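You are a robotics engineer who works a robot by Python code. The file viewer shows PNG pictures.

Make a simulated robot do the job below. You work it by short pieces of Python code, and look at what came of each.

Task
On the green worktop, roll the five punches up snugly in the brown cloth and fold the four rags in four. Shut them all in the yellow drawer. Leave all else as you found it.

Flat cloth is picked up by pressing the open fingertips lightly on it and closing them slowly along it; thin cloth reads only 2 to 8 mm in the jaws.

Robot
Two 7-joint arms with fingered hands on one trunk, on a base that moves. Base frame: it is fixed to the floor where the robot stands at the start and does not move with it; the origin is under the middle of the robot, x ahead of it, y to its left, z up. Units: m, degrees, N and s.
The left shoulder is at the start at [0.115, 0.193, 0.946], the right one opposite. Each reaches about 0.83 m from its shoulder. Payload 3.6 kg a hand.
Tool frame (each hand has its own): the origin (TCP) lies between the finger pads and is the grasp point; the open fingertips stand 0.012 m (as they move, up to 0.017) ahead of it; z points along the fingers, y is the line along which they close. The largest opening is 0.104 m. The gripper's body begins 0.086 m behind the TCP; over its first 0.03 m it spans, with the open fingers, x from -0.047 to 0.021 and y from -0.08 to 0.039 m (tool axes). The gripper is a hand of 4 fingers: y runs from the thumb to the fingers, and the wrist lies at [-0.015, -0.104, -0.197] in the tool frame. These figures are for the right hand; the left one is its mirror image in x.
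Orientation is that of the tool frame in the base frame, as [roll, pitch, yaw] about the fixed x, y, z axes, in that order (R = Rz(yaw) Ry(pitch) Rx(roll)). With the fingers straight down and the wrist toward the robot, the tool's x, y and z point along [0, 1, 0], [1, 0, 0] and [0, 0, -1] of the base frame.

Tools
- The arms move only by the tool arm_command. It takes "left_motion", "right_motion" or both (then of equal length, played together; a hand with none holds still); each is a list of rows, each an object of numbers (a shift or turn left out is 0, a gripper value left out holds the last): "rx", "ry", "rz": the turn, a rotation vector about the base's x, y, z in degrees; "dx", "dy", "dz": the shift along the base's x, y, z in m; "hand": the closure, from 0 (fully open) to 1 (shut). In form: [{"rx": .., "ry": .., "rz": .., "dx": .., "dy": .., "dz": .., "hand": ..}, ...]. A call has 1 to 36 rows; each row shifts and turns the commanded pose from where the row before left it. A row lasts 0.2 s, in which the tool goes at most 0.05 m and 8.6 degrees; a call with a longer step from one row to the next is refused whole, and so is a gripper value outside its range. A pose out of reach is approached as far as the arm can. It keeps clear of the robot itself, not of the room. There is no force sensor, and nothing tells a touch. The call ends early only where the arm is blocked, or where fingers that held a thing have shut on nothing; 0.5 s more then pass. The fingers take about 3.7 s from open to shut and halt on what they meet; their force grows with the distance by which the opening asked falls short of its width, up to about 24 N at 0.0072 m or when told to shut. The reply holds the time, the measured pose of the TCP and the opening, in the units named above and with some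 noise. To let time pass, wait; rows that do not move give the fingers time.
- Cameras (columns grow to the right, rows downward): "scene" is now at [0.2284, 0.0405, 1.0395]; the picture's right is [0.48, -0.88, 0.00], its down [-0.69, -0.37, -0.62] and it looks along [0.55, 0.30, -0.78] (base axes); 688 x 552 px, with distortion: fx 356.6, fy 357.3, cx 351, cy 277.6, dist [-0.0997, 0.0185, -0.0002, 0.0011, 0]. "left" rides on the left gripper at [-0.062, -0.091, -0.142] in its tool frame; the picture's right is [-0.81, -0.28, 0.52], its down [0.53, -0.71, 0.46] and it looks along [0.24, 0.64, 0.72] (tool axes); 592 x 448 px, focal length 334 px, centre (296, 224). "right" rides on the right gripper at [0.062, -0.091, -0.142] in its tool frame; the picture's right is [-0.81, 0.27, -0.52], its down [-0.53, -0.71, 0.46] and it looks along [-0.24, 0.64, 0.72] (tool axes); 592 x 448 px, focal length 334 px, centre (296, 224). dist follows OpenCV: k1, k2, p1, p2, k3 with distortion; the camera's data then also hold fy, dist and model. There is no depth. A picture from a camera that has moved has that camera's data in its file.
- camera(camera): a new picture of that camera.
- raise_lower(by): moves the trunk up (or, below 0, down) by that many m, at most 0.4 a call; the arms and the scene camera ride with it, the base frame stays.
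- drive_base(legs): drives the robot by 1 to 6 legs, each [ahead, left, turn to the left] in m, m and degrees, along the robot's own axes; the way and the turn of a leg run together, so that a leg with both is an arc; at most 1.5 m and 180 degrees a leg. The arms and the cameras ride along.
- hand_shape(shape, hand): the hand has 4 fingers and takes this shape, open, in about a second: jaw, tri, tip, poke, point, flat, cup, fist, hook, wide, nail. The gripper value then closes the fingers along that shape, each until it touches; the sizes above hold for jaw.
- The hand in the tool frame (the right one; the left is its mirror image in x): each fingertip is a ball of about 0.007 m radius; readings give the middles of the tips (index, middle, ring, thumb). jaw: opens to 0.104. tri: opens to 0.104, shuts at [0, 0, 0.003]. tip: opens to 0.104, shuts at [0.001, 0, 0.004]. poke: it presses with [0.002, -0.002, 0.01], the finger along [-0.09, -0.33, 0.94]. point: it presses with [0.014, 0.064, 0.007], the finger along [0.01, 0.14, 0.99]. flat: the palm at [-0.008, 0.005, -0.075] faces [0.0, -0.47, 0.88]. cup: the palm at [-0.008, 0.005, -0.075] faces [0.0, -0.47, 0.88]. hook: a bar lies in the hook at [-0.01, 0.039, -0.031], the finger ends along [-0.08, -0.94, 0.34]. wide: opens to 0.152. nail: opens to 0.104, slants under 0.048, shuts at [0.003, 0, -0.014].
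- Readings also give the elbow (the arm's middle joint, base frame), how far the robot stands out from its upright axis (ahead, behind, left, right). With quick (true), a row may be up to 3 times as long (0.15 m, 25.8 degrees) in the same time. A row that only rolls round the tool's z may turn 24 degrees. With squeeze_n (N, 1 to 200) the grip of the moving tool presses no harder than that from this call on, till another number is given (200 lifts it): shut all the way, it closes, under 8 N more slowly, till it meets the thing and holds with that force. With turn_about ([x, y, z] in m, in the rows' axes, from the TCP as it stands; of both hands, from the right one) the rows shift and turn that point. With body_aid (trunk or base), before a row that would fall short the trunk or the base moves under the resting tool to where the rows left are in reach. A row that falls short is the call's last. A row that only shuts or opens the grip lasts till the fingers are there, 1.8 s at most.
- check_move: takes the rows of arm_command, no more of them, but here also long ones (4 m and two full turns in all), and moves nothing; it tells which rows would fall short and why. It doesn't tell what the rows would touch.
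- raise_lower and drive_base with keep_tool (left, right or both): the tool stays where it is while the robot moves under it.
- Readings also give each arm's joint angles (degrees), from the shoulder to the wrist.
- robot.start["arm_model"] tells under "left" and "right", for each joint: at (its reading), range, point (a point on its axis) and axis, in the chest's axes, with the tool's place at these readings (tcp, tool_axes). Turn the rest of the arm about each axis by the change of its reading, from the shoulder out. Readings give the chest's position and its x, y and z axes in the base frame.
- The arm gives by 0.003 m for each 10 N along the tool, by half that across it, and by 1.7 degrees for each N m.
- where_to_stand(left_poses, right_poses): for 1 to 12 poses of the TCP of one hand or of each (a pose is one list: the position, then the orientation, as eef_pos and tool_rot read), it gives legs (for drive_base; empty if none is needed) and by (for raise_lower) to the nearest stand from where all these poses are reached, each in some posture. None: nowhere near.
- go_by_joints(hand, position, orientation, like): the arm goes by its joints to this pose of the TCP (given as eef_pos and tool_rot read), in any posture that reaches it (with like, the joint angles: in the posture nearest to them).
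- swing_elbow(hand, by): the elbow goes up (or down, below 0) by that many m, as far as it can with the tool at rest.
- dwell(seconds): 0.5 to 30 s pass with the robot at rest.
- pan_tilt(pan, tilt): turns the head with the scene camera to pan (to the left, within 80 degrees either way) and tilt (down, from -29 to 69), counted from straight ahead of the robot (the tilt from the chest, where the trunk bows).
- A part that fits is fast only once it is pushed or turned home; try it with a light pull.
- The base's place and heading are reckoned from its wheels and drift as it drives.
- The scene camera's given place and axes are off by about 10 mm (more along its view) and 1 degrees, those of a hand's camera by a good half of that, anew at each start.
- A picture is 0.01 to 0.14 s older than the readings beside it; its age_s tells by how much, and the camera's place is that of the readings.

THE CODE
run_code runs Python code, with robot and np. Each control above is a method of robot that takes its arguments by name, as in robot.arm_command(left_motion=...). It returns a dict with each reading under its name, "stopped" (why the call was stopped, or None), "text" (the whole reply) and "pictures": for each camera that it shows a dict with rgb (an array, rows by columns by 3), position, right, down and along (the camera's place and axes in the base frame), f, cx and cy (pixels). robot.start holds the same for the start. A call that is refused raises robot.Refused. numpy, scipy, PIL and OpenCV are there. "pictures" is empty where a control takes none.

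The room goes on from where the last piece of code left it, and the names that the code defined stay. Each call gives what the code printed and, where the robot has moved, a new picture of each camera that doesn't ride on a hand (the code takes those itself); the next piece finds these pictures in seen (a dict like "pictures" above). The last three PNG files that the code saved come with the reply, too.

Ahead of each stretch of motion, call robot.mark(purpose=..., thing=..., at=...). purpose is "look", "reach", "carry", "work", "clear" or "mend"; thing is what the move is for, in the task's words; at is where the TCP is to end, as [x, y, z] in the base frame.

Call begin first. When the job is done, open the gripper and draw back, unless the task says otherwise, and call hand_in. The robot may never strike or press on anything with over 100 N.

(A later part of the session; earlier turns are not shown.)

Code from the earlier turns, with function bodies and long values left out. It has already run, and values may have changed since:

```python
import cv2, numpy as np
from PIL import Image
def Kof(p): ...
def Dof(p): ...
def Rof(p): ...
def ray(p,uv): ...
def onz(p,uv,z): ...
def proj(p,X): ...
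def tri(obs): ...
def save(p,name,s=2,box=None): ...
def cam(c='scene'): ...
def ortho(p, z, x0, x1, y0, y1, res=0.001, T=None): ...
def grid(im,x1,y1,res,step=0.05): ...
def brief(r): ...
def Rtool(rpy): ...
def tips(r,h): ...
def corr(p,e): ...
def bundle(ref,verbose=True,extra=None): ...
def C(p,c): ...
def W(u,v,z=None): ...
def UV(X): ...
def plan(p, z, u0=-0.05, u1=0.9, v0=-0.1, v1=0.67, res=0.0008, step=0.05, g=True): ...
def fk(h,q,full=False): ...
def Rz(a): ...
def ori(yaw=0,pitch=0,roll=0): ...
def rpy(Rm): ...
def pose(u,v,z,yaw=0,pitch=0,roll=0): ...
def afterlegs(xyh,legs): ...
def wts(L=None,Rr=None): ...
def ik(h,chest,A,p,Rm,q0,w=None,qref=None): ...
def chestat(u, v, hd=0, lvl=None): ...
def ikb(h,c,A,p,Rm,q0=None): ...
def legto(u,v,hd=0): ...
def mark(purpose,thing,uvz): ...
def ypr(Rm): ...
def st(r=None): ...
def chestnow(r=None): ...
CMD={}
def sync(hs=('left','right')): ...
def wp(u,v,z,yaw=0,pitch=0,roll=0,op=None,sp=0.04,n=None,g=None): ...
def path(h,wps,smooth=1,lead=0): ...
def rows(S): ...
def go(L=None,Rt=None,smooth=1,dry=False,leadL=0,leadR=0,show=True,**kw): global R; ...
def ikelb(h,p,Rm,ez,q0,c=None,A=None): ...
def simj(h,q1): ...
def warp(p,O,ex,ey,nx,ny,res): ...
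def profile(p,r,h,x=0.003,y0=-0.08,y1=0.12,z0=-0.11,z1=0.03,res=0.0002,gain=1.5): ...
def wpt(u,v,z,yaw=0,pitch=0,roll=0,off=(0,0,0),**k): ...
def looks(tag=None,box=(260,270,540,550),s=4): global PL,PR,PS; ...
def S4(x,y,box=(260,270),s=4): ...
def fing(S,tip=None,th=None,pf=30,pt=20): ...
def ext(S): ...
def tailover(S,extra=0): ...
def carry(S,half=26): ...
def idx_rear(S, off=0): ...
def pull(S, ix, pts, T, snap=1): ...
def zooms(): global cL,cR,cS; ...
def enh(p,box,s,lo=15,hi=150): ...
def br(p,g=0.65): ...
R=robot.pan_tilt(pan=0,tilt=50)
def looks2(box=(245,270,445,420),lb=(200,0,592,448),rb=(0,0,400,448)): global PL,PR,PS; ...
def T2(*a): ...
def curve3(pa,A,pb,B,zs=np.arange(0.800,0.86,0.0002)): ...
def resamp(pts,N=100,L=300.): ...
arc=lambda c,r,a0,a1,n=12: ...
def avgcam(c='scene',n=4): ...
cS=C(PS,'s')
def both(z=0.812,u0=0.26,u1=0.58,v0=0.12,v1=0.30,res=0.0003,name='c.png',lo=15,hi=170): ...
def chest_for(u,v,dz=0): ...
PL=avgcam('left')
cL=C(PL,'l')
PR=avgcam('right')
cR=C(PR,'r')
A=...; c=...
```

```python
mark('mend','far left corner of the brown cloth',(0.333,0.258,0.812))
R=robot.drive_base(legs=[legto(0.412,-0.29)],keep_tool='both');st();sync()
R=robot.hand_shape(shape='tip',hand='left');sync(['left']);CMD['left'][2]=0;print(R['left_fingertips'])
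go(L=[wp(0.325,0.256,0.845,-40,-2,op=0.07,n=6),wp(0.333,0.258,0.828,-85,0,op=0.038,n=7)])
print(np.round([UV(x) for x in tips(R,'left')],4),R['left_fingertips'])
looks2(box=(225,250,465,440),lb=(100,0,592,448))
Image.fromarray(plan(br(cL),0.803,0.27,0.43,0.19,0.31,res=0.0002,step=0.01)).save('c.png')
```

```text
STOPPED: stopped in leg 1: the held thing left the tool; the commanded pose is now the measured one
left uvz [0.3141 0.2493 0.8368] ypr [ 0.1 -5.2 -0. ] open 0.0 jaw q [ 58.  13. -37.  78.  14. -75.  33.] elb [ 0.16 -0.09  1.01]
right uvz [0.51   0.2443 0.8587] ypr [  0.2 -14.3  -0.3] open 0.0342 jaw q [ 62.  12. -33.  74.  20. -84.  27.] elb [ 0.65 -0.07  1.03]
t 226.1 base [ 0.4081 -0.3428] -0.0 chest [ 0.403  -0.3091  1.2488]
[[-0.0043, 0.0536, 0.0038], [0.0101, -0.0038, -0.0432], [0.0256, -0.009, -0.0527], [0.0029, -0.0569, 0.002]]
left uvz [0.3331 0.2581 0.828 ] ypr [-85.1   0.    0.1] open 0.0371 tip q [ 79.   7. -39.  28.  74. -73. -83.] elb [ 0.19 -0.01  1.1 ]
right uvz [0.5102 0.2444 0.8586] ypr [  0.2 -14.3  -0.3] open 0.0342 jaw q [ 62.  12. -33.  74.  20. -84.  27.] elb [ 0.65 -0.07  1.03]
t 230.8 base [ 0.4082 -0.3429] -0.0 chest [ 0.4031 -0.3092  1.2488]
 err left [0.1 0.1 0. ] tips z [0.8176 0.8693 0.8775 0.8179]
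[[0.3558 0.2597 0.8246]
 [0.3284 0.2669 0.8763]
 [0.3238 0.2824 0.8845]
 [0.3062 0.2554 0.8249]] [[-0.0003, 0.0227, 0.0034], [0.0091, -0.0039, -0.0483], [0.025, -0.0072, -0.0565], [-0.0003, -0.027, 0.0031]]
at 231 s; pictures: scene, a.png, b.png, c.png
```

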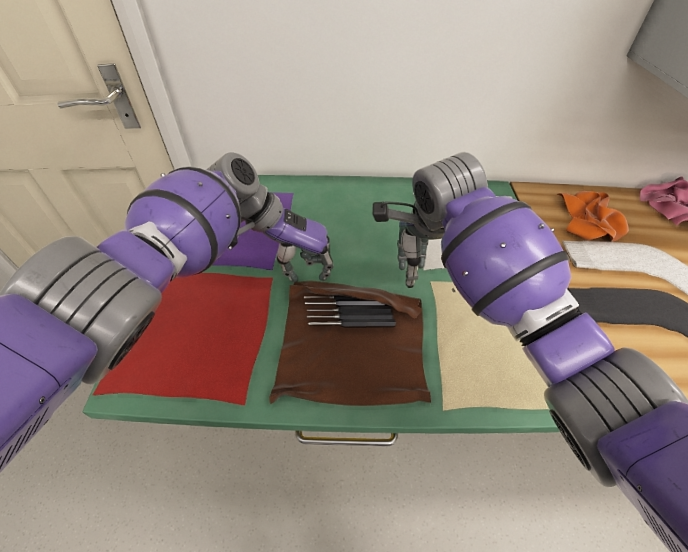

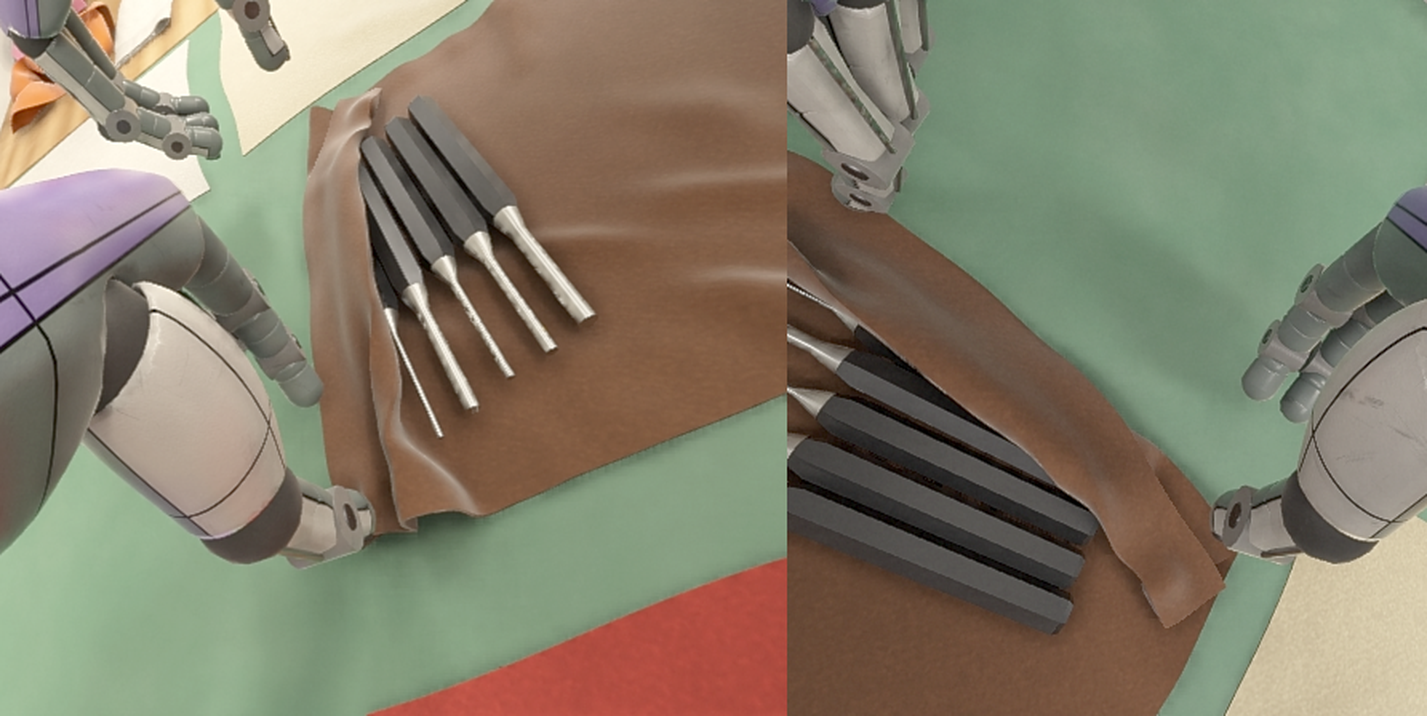

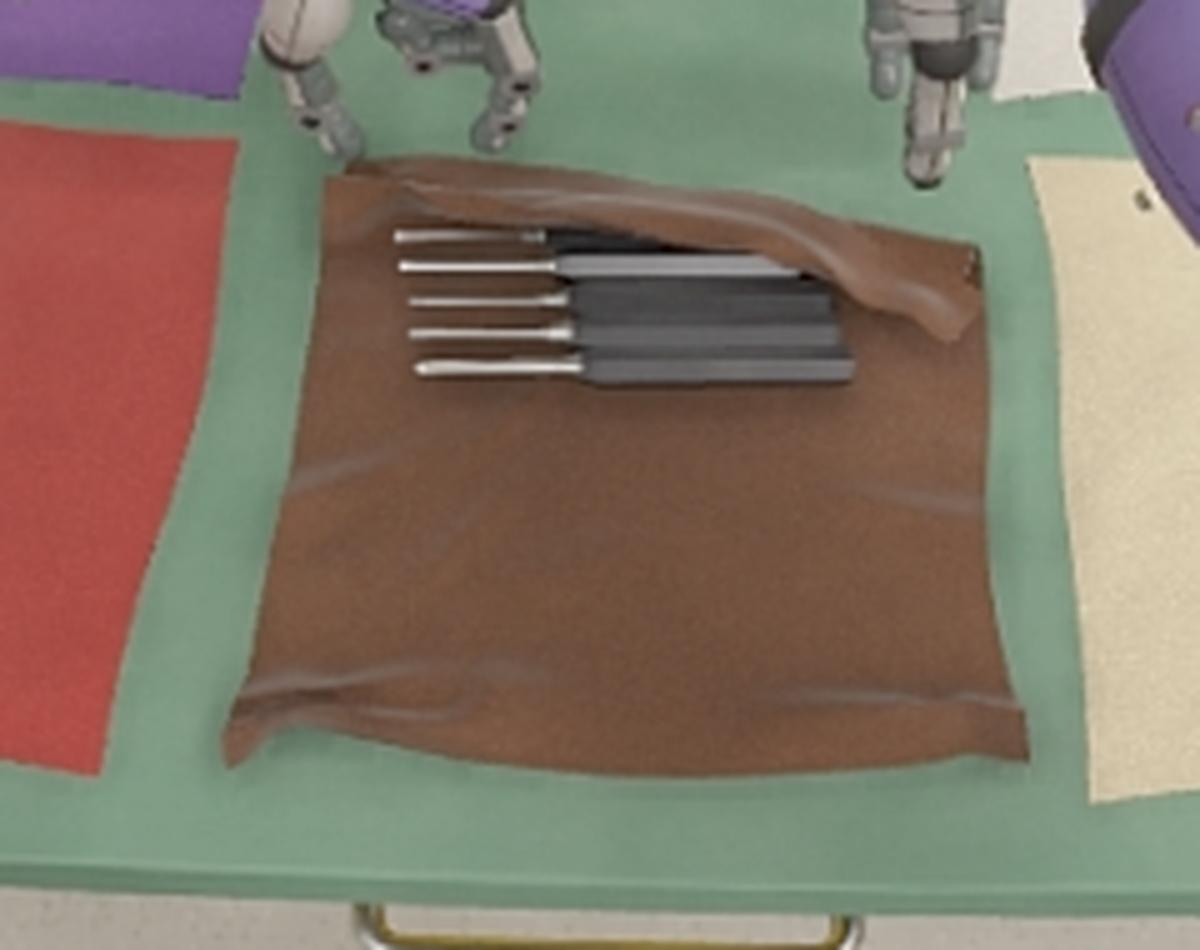

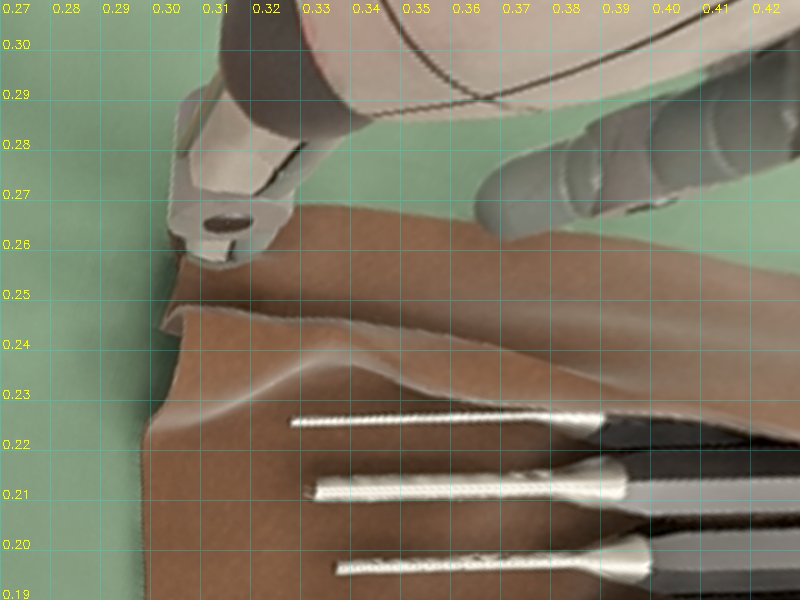

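```python
R=robot.drive_base(legs=[legto(0.412,-0.29)],keep_tool='both');st();sync()
go(L=[wp(0.341,0.258,0.818,-88,0,n=2),wp(0.341,0.258,0.8120,-88,0,n=3)],squeeze_n=4)
print(np.round([UV(x) for x in tips(R,'left')],4),R['left_fingertips'])
PL=avgcam('left');cL=C(PL,'l');Image.fromarray(enh(PL,(220,180,420,380),4,15,190)).save('a.png')
```

```text
left uvz [0.3316 0.2566 0.8285] ypr [-84.9  -0.1   0.1] open 0.038 tip q [ 65.  18. -39.  61.  72. -75. -67.] elb [ 0.13 -0.01  1.04]
right uvz [0.5098 0.2435 0.8585] ypr [  0.3 -14.3  -0.3] open 0.0342 jaw q [ 54.  16. -33.  90.  19. -90.  31.] elb [ 0.67 -0.05  1.  ]
t 232.6 base [ 0.4034 -0.2871] 0.3 chest [ 0.4064 -0.2573  1.2488]
left uvz [0.3411 0.2582 0.8131] ypr [-87.8  -0.1   0.2] open 0.0383 tip q [ 66.  15. -40.  55.  72. -75. -72.] elb [ 0.15 -0.    1.04]
right uvz [0.5096 0.2438 0.8586] ypr [  0.3 -14.3  -0.3] open 0.0342 jaw q [ 54.  16. -33.  90.  19. -90.  31.] elb [ 0.67 -0.05  1.  ]
t 233.9 base [ 0.4035 -0.287 ] 0.3 chest [ 0.4063 -0.2571  1.2489]
 err left [0.1 0.2 1.1] tips z [0.8019 0.8526 0.8609 0.803 ]
[[0.367  0.2588 0.8089]
 [0.3371 0.2678 0.8596]
 [0.3331 0.2827 0.8679]
 [0.3141 0.2568 0.81  ]] [[-0.0003, 0.0259, 0.0042], [0.0096, -0.0037, -0.0465], [0.0246, -0.0071, -0.0549], [-0.0003, -0.027, 0.0031]]
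at 234 s; pictures: scene, a.png
```

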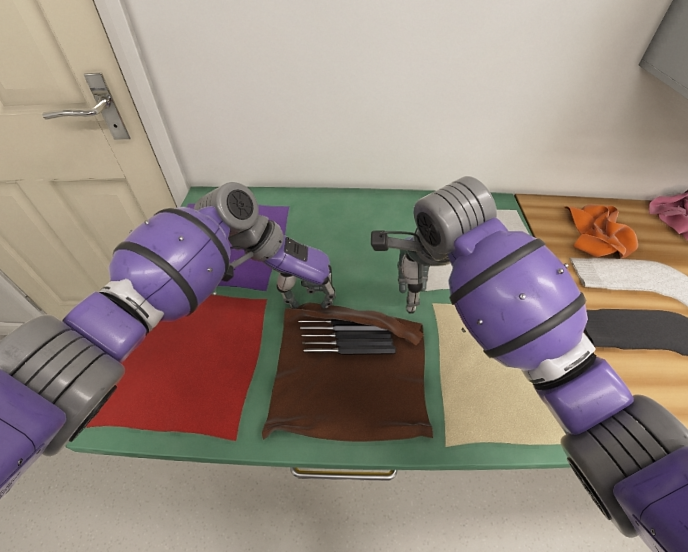

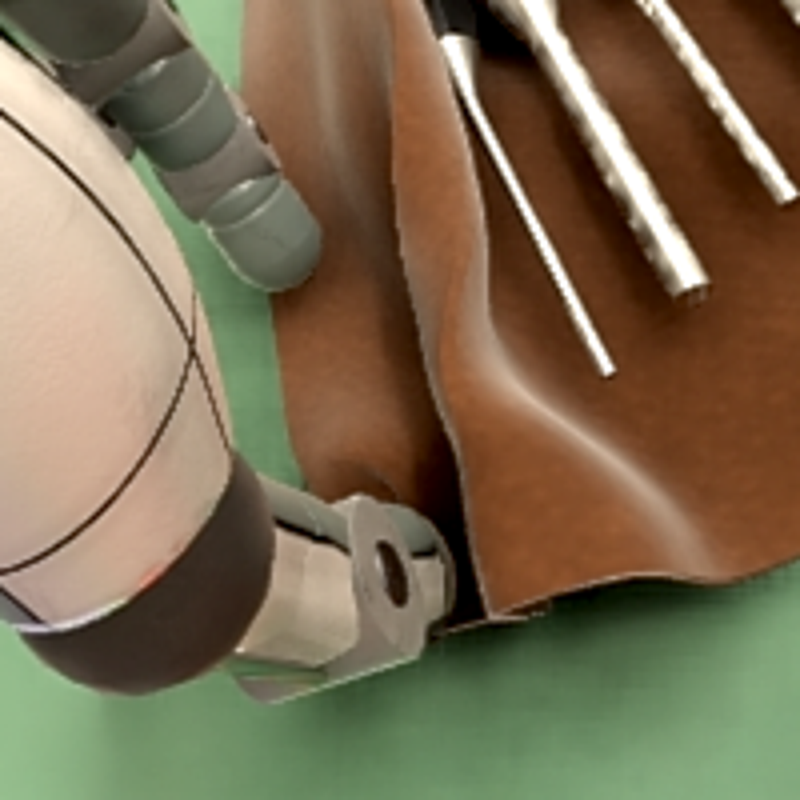

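```python
go(L=[wp(0.341,0.258,0.8120,-88,0,g=1,n=12),wp(0.341,0.258,0.8120,-88,0,n=1)],squeeze_n=4,smooth=0)
print(np.round([UV(x) for x in tips(R,'left')],4),R['left_fingertips'])
PL=avgcam('left');cL=C(PL,'l');Image.fromarray(enh(PL,(220,180,420,380),4,15,190)).save('a.png')
PS=avgcam();Image.fromarray(enh(PS,(260,270,360,345),8,15,190)).save('b.png')
```

```text
left uvz [0.341  0.2582 0.8127] ypr [-87.7  -0.1   0.2] open 0.0087 tip q [ 66.  15. -40.  55.  72. -75. -72.] elb [ 0.15 -0.    1.04]
right uvz [0.5096 0.2438 0.8585] ypr [  0.3 -14.3  -0.3] open 0.0342 jaw q [ 54.  16. -33.  90.  19. -90.  31.] elb [ 0.67 -0.05  1.  ]
t 237.1 base [ 0.4035 -0.287 ] 0.3 chest [ 0.4064 -0.257   1.2488]
 err left [-0.   0.2  0.7] tips z [0.8029 0.8605 0.8672 0.804 ]
[[0.3496 0.2574 0.8099]
 [0.3383 0.2668 0.8675]
 [0.3354 0.2835 0.8742]
 [0.3334 0.2582 0.811 ]] [[-0.0011, 0.0086, 0.0028], [0.0085, -0.0024, -0.0548], [0.0253, -0.0047, -0.0616], [0.0003, -0.0076, 0.0017]]
at 237 s; pictures: scene, a.png, b.png
```

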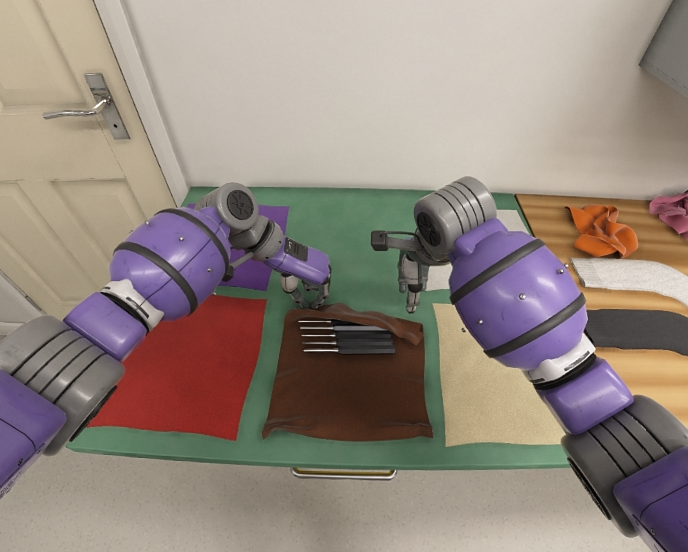

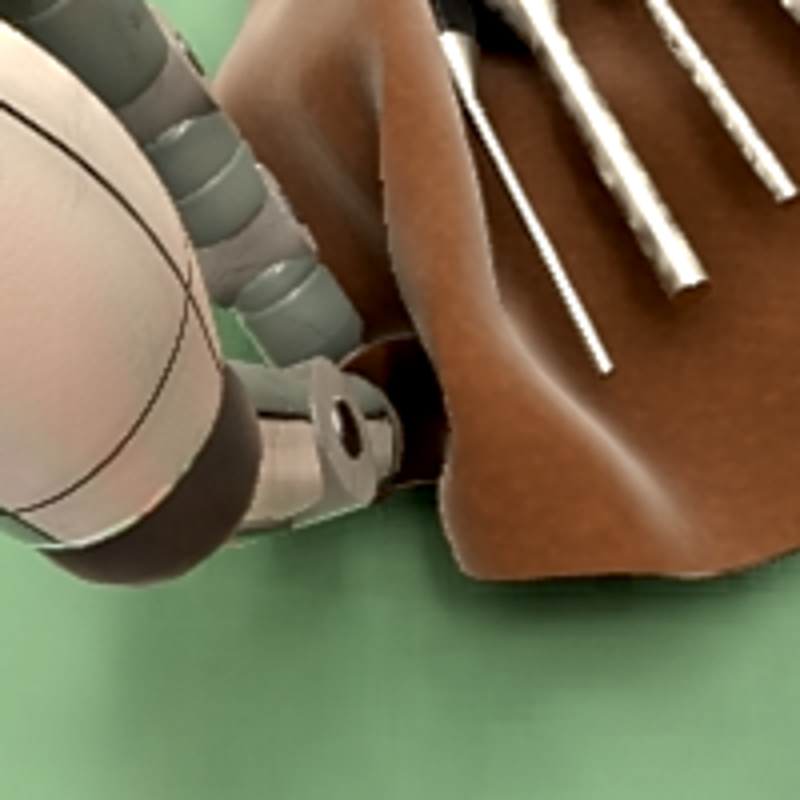

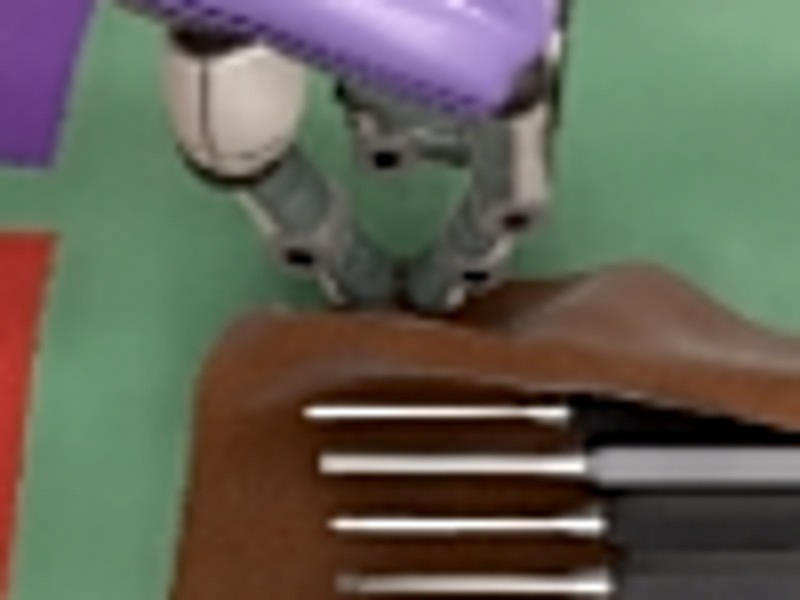

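```python
mark('mend','far edge of the brown cloth',(0.335,0.262,0.845))
go(L=[wp(0.341,0.258,0.8122,-88,0,n=2),wp(0.336,0.264,0.845,-88,0,n=6)],squeeze_n=14,smooth=1)
print(R['left_fingertips'])
looks2(box=(235,270,465,450),lb=(100,0,592,448))
```

```text
left uvz [0.336  0.2641 0.8453] ypr [-87.7   0.    0.2] open 0.0046 tip q [ 68.  17. -39.  59.  72. -78. -69.] elb [0.14 0.   1.05]
right uvz [0.5096 0.2439 0.8585] ypr [  0.3 -14.3  -0.3] open 0.0342 jaw q [ 54.  16. -33.  90.  19. -90.  31.] elb [ 0.67 -0.05  1.  ]
t 239.1 base [ 0.4035 -0.287 ] 0.3 chest [ 0.4064 -0.2569  1.2488]
 err left [-0.   0.1  0.3] tips z [0.8359 0.8962 0.9028 0.8365]
[[-0.0021, 0.0069, 0.0024], [0.008, -0.0031, -0.0579], [0.025, -0.004, -0.0646], [-0.0013, -0.0076, 0.0018]]
at 241 s; pictures: scene, a.png, b.png
```

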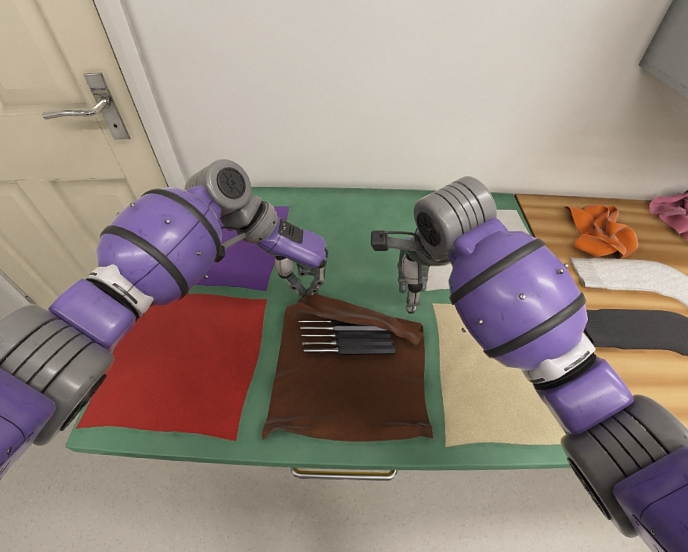

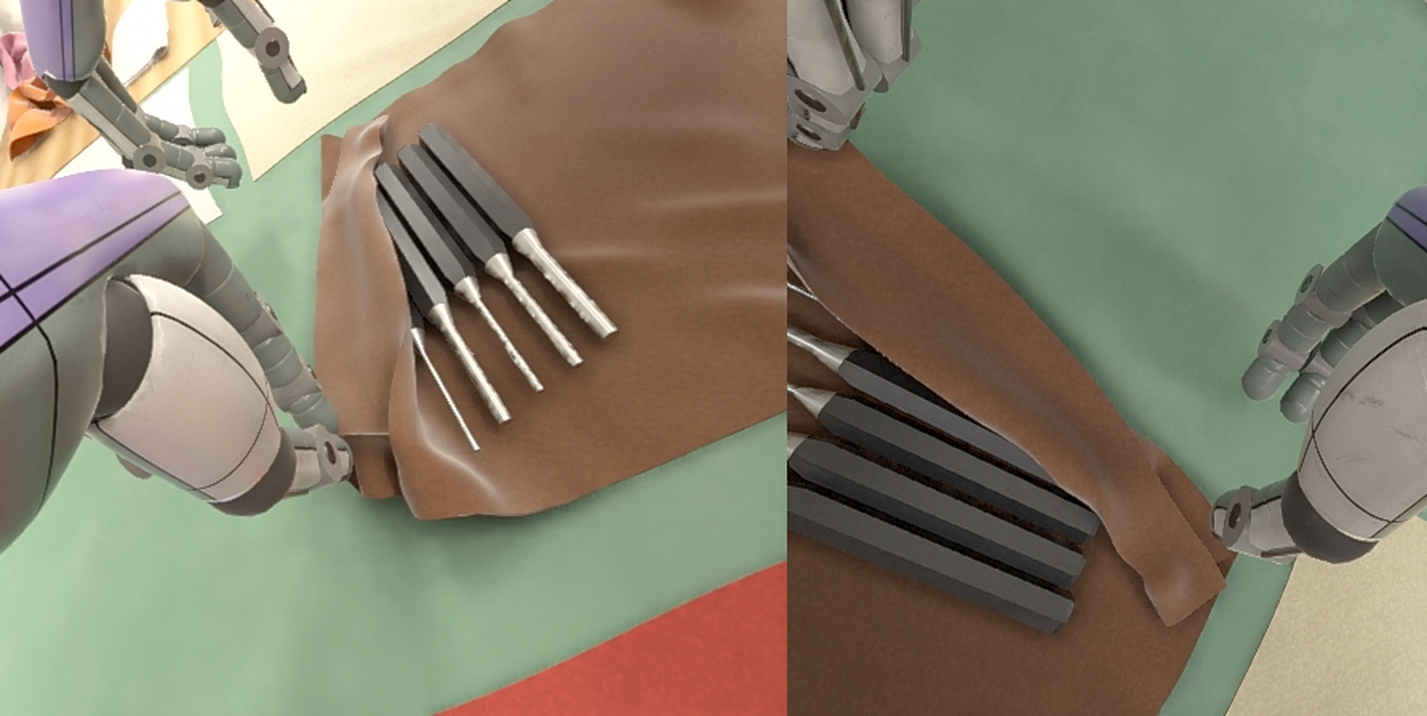

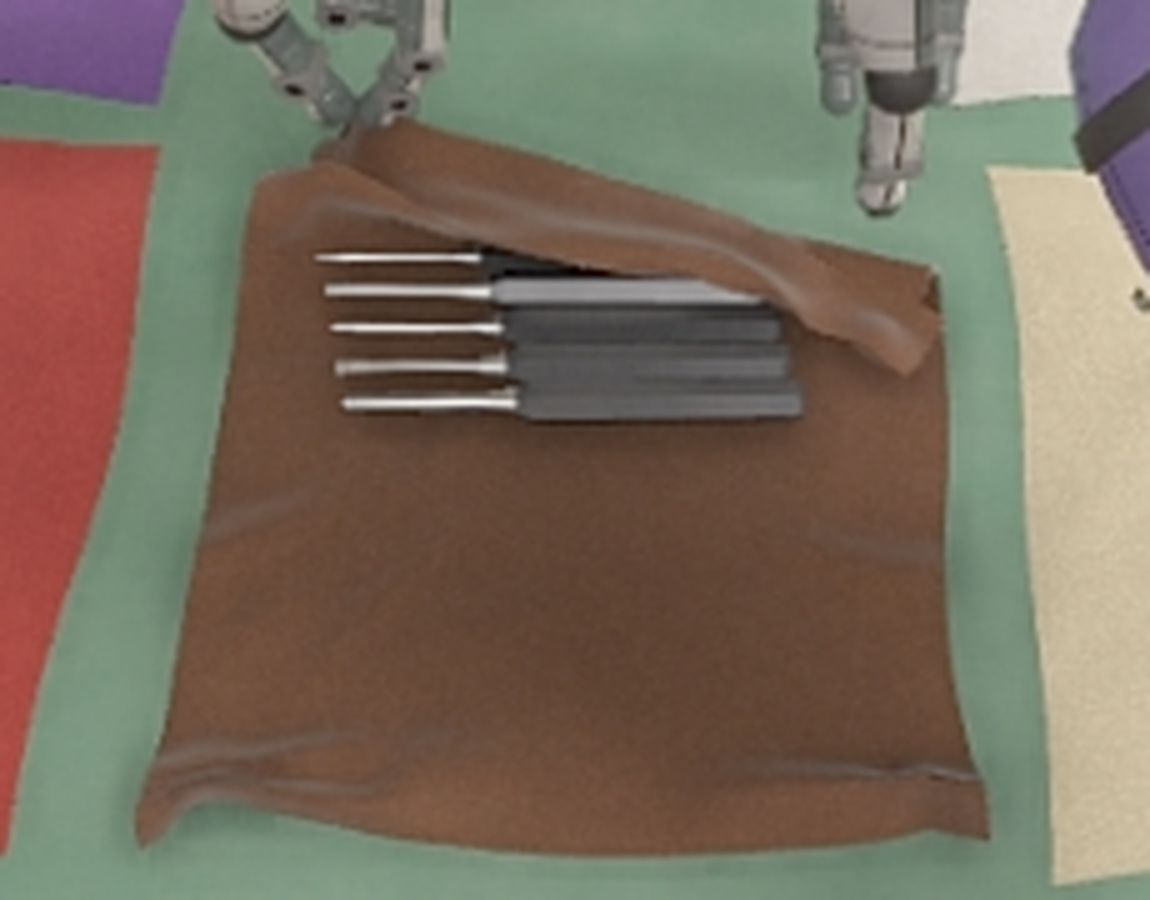

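```python
mark('mend','far edge of the brown cloth',(0.33,0.245,0.888))
go(L=[wp(0.333,0.260,0.868,-88,0,n=3),wp(0.330,0.246,0.888,-88,0,n=4)],squeeze_n=14)
looks2(box=(235,250,465,430),lb=(100,0,592,448))
```

```text
left uvz [0.3291 0.2455 0.8884] ypr [-87.7  -0.1   0.2] open 0.0046 tip q [ 67.  21. -38.  72.  73. -83. -60.] elb [ 0.12 -0.01  1.05]
right uvz [0.5096 0.2439 0.8585] ypr [  0.3 -14.3  -0.4] open 0.0342 jaw q [ 54.  16. -33.  90.  19. -90.  31.] elb [ 0.67 -0.05  1.  ]
t 244.3 base [ 0.4035 -0.287 ] 0.3 chest [ 0.4063 -0.2569  1.2488]
 err left [-0.9 -0.5  0.4] tips z [0.879  0.9393 0.9459 0.8796]
at 246 s; pictures: scene, a.png, b.png
```

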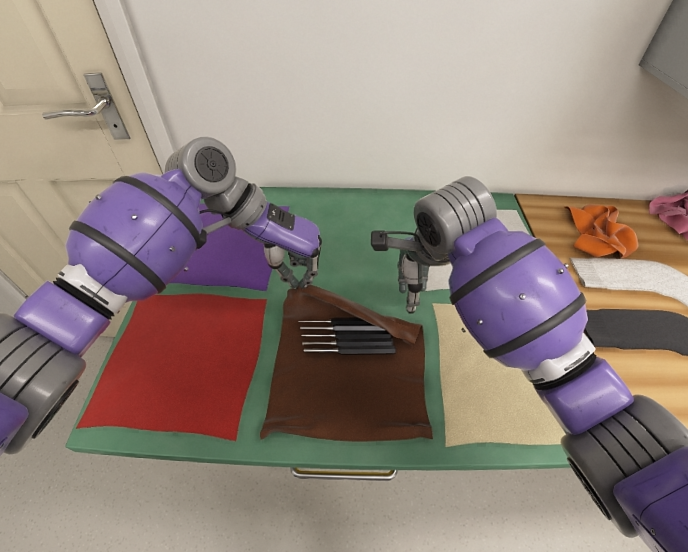

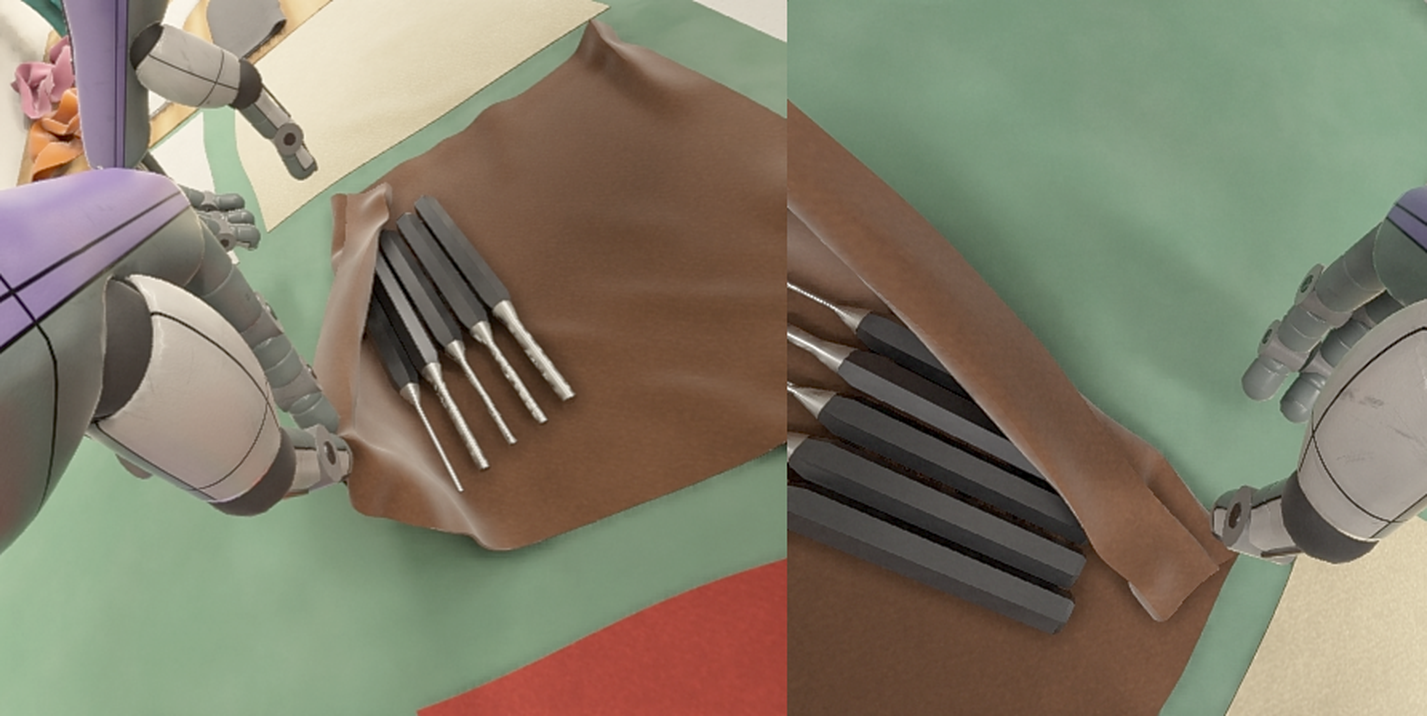

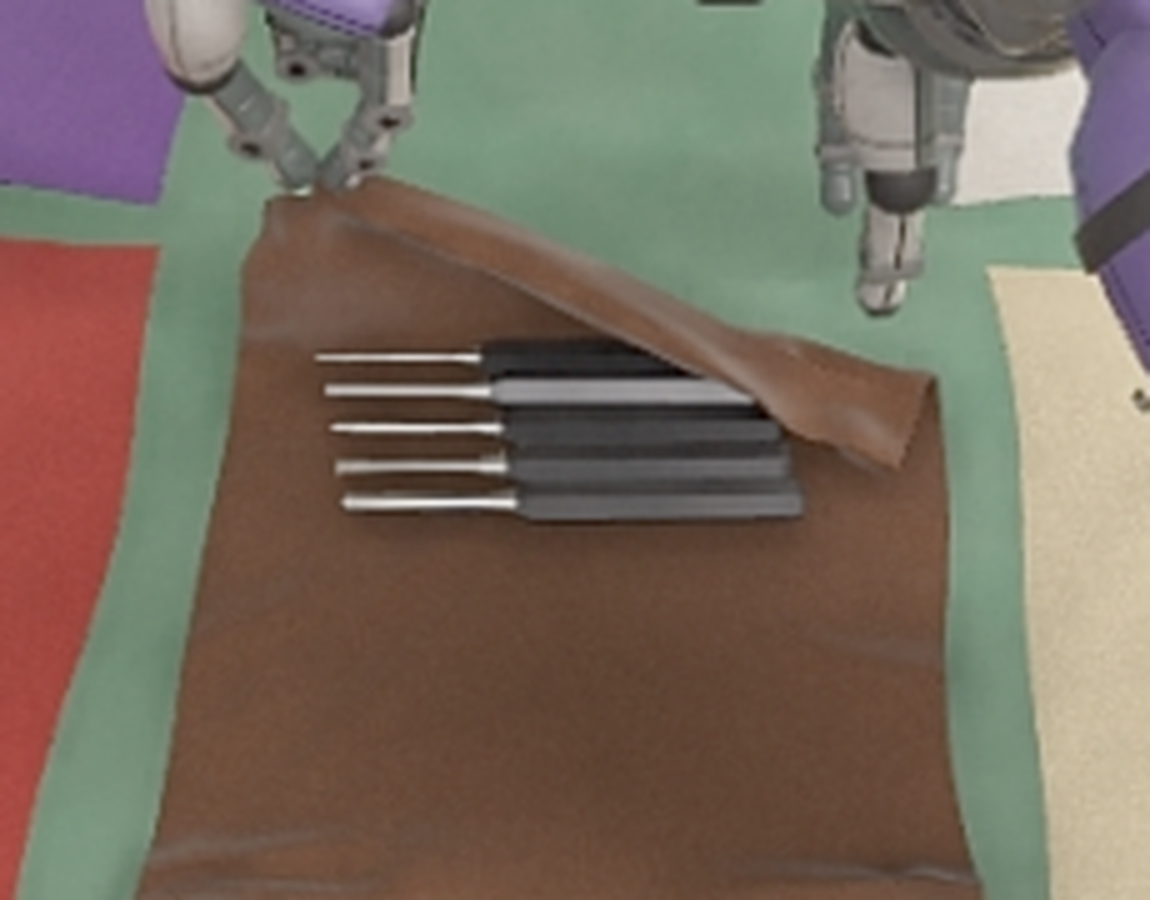

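```python
PS=avgcam();PR=avgcam('right');PL=avgcam('left');zooms()
Image.fromarray(enh(PS,(290,275,440,355),8,15,170)).save('a.png')
Image.fromarray(enh(PR,(0,40,300,400),3,15,170)).save('b.png')
Image.fromarray(enh(PL,(260,100,380,300),5,15,190)).save('c.png')
```

```text
at 258 s; pictures: a.png, b.png, c.png
```

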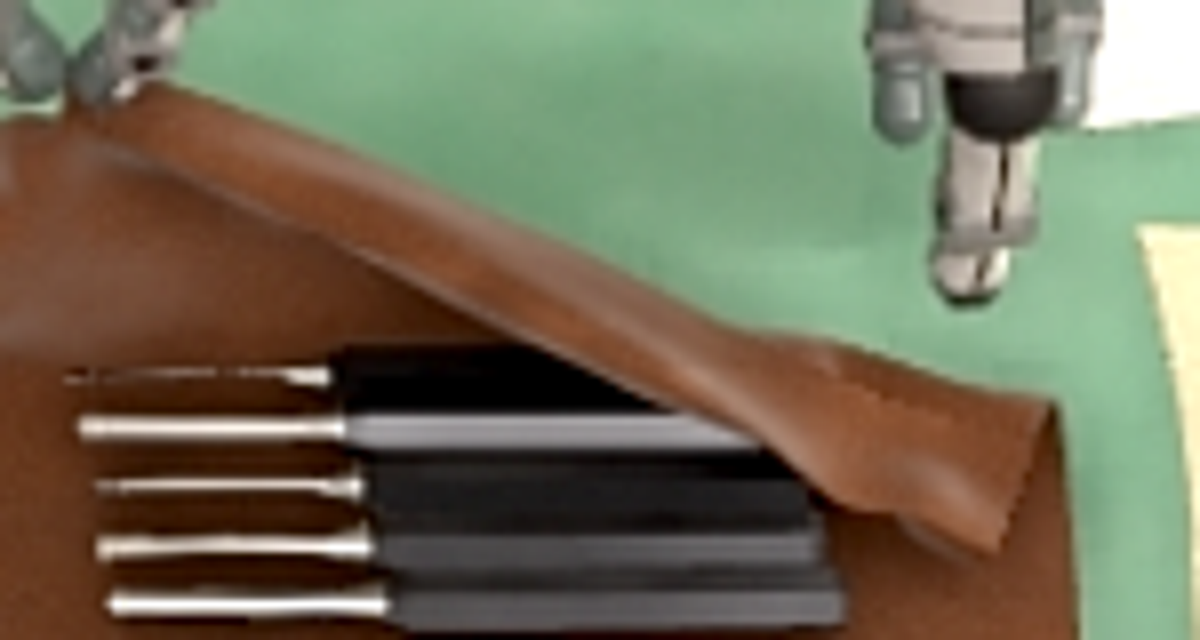

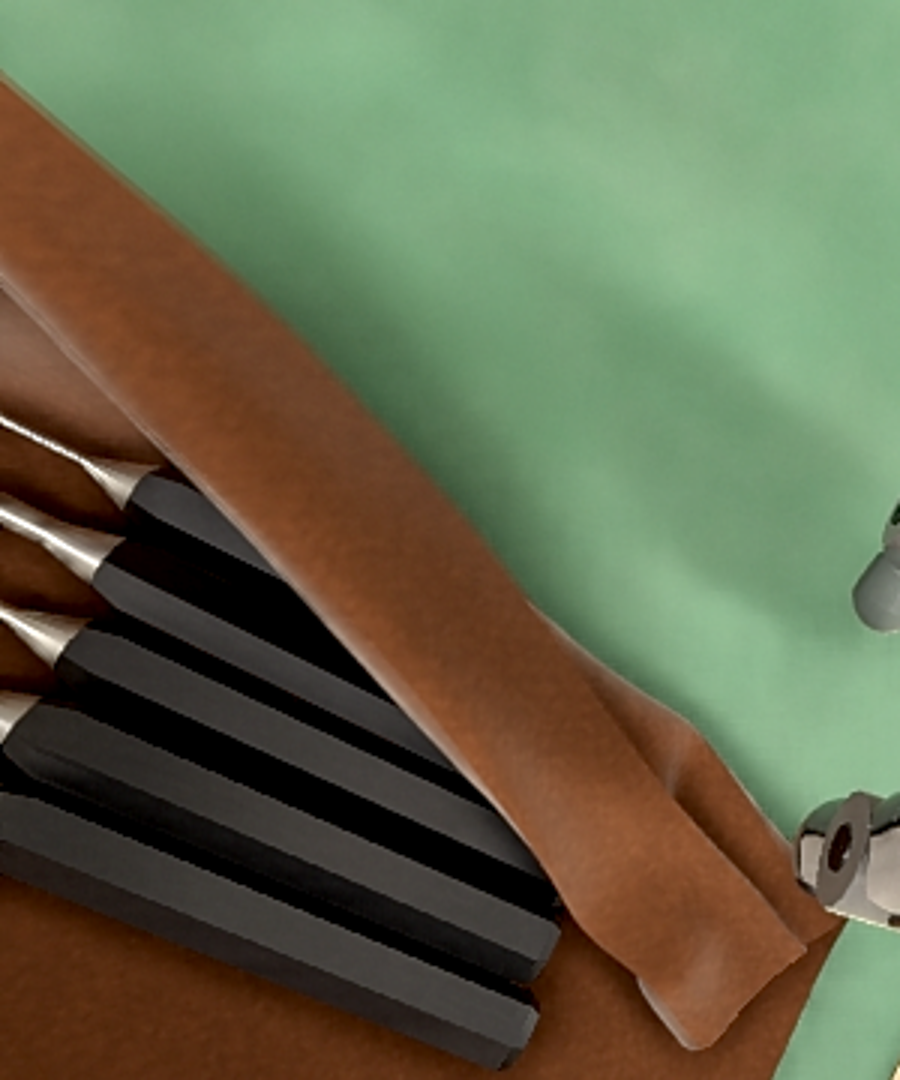

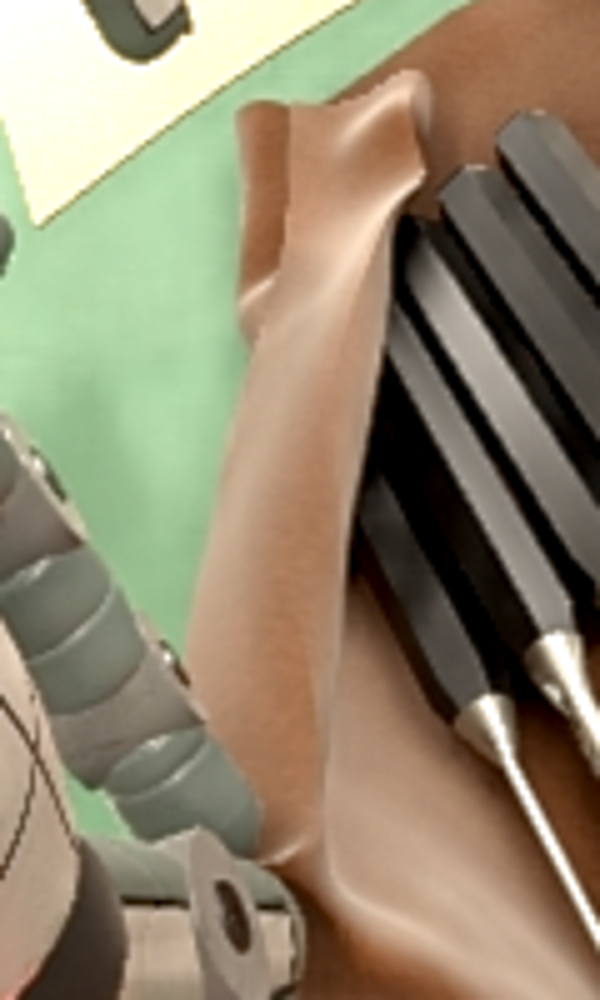

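```python
A=np.array([(0,72),(110,170),(210,250),(300,335),(400,450),(470,530),(530,600),(600,700),(680,800),(740,870),(805,948)])/3+[0,40]-0.33
B=np.array([(160,80),(250,112),(330,150),(450,200),(560,250),(650,295),(740,333),(830,380),(900,410),(960,430),(1025,452)])/8+[290,275]-0.44
zs=np.arange(0.800,0.9,0.0003)
print(curve3(cR,A,cS,B,zs))
A=np.array([(0,290),(90,380),(160,460),(250,550),(340,650),(430,740),(500,815),(555,885),(585,940)])/3+[0,40]-0.33
B=np.array([(90,160),(200,192),(300,232),(400,280),(500,335),(600,385),(700,418),(760,447),(830,497)])/8+[290,275]-0.44
print(curve3(cR,A,cS,B,zs))
```

```text
[[0.3504 0.2541 0.8672 0.0874]
 [0.3644 0.2532 0.8603 0.0687]
 [0.376  0.2552 0.8489 0.0118]
 [0.3911 0.254  0.8402 0.1313]
 [0.4135 0.2476 0.8339 0.0638]
 [0.4303 0.2434 0.8273 0.0912]
 [0.446  0.2394 0.8201 0.1031]
 [0.4674 0.2295 0.8189 0.1164]
 [0.4926 0.2215 0.8096 0.0414]
 [0.5115 0.2152 0.8069 0.0334]
 [0.5299 0.207  0.812  1.7301]]
[[0.3646 0.2309 0.8564 0.1066]
 [0.3786 0.2271 0.8522 0.0299]
 [0.3912 0.2228 0.8483 0.0919]
 [0.4066 0.219  0.8402 0.0935]
 [0.4252 0.2131 0.8324 0.1194]
 [0.4451 0.2077 0.8264 0.0989]
 [0.4622 0.2023 0.8237 0.0697]
 [0.4778 0.1963 0.8165 0.0063]
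 [0.4873 0.1902 0.8186 1.9941]]
at 258 s; pictures: none, as the robot has not moved
```

```python
def wpi(u,v,z,yaw,pitch,roll,op,who='index',**kw):
    # waypoint given by the middle of the index (or thumb) tip, shape tip
    y=(op/2+0.007)*(1 if who=='index' else -1)
    w=wp(u,v,z,yaw,pitch,roll,op=op,**kw);w['p']=w['p']-w['R']@np.array([0,y,0.0035]);return w
mark('mend','far edge of the brown cloth',(0.422,0.21,0.832))
R=robot.hand_shape(shape='tip',hand='right');sync(['right']);CMD['right'][2]=0;CMD['left'][2]=1.0
go(Rt=[wpi(0.45,0.29,0.835,0,-15,-8,0.075,n=5),wpi(0.420,0.272,0.820,0,-16,-10,0.056,n=4),wpi(0.420,0.243,0.820,0,-16,-10,0.056,n=5)],squeeze_n=4)
print(np.round([UV(x) for x in tips(R,'right')],4),R['right_fingertips'])
looks2(box=(235,250,465,430),lb=(100,0,592,448))
```

```text
left uvz [0.3296 0.2457 0.8882] ypr [-87.8   0.    0.2] open 0.0046 tip q [ 67.  21. -38.  72.  73. -83. -61.] elb [ 0.12 -0.01  1.05]
right uvz [0.4213 0.2099 0.833 ] ypr [ -0.2 -15.8  -9.7] open 0.056 tip q [ 52.  13. -41.  91.  22. -85.  46.] elb [ 0.65 -0.06  0.99]
t 262.8 base [ 0.4035 -0.287 ] 0.3 chest [ 0.4063 -0.257   1.2492]
 err right [ 0.7 -0.4  0. ] tips z [0.8129 0.8704 0.8756 0.8329]
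[[0.4214 0.2416 0.8199]
 [0.4376 0.2185 0.8774]
 [0.4557 0.2175 0.8826]
 [0.4196 0.1742 0.8399]] [[-0.0006, 0.0341, 0.0039], [-0.0085, -0.0037, -0.0472], [-0.0255, -0.006, -0.0549], [0.001, -0.0362, 0.0033]]
at 263 s; pictures: scene, a.png, b.png
```

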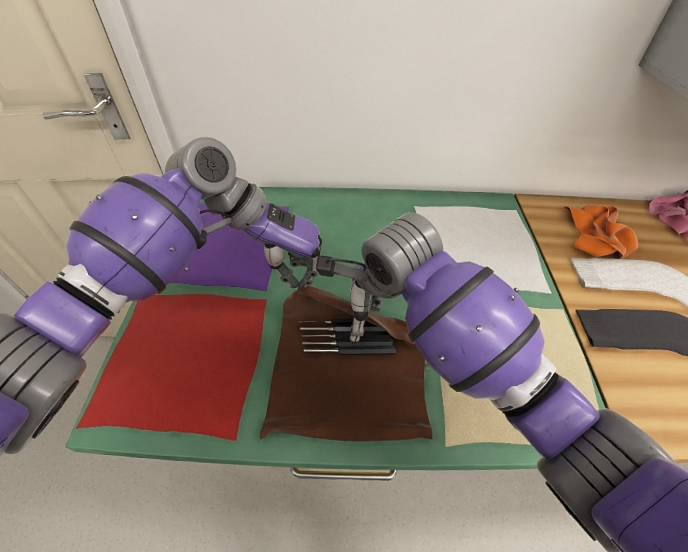

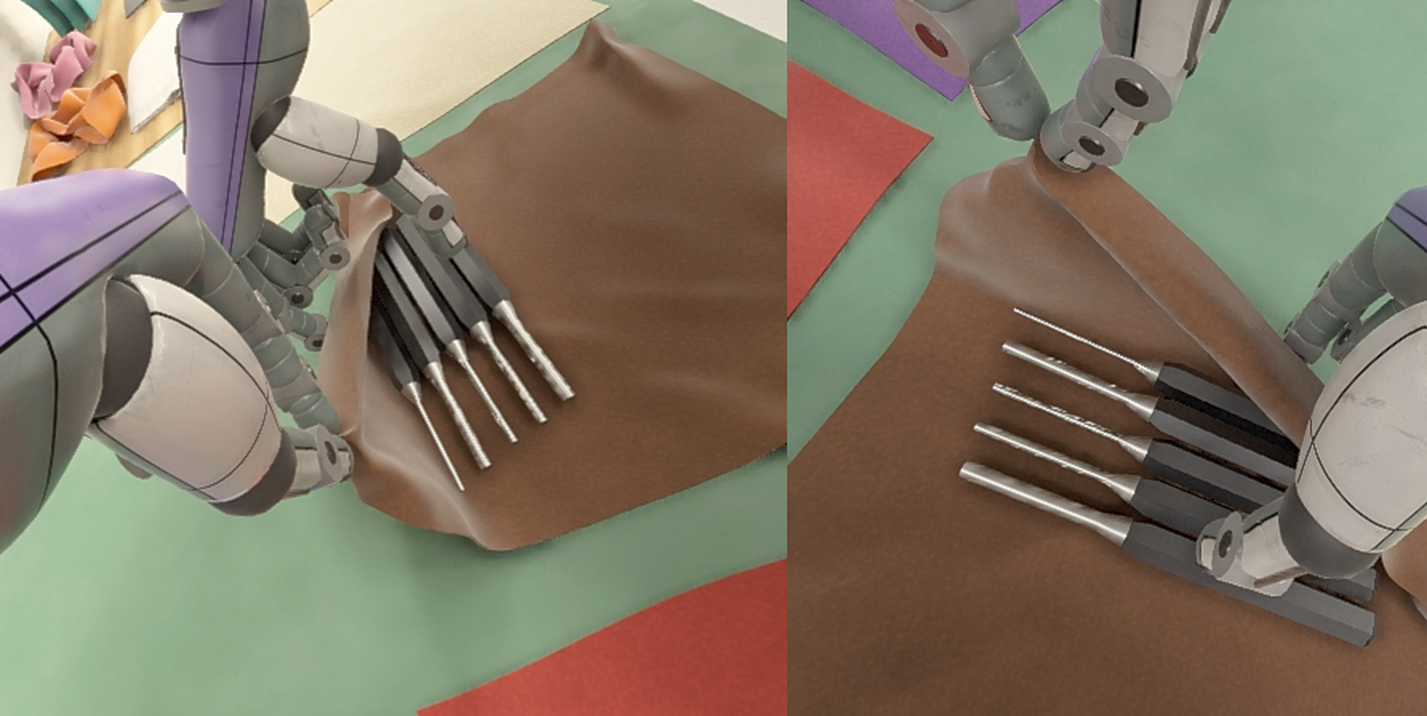

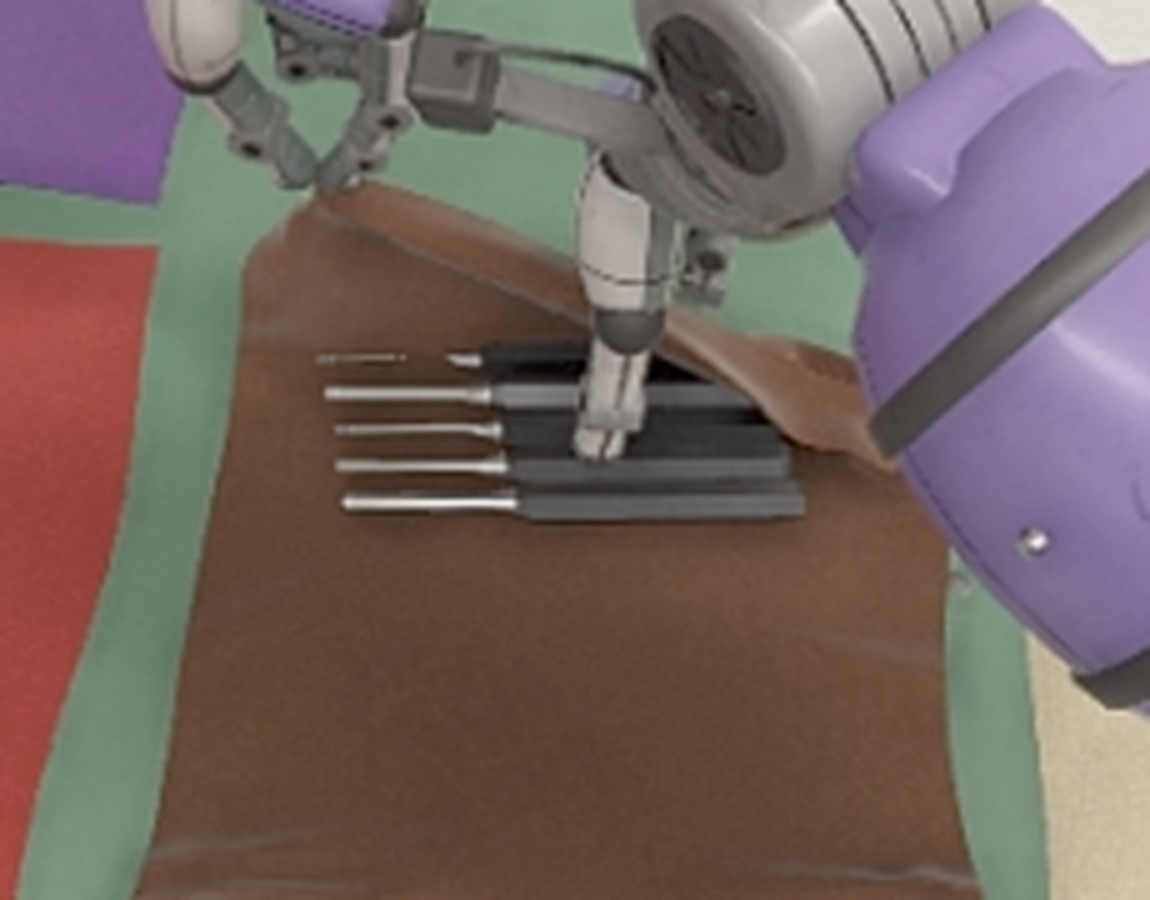

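```python
im=enh(PR,(200,120,380,320),5,15,170)
for X in tips(R,'right')[[0,3]]:
    q=(proj(cR,X)[0]+0.5-[200,120])*5;d=np.linalg.norm(X-cR['position']);cv2.circle(im,(int(q[0]),int(q[1])),int(0.007/d*334*5),(255,255,0),1)
Image.fromarray(im).save('a.png')
im=enh(PL,(260,130,360,290),6,15,190)
for X in tips(R,'right')[[0]]:
    q=(proj(cL,X)[0]+0.5-[260,130])*6;d=np.linalg.norm(X-cL['position']);cv2.circle(im,(int(q[0]),int(q[1])),int(0.007/d*334*6),(255,255,0),1)
Image.fromarray(im).save('b.png')
```

```text
at 263 s; pictures: a.png, b.png
```

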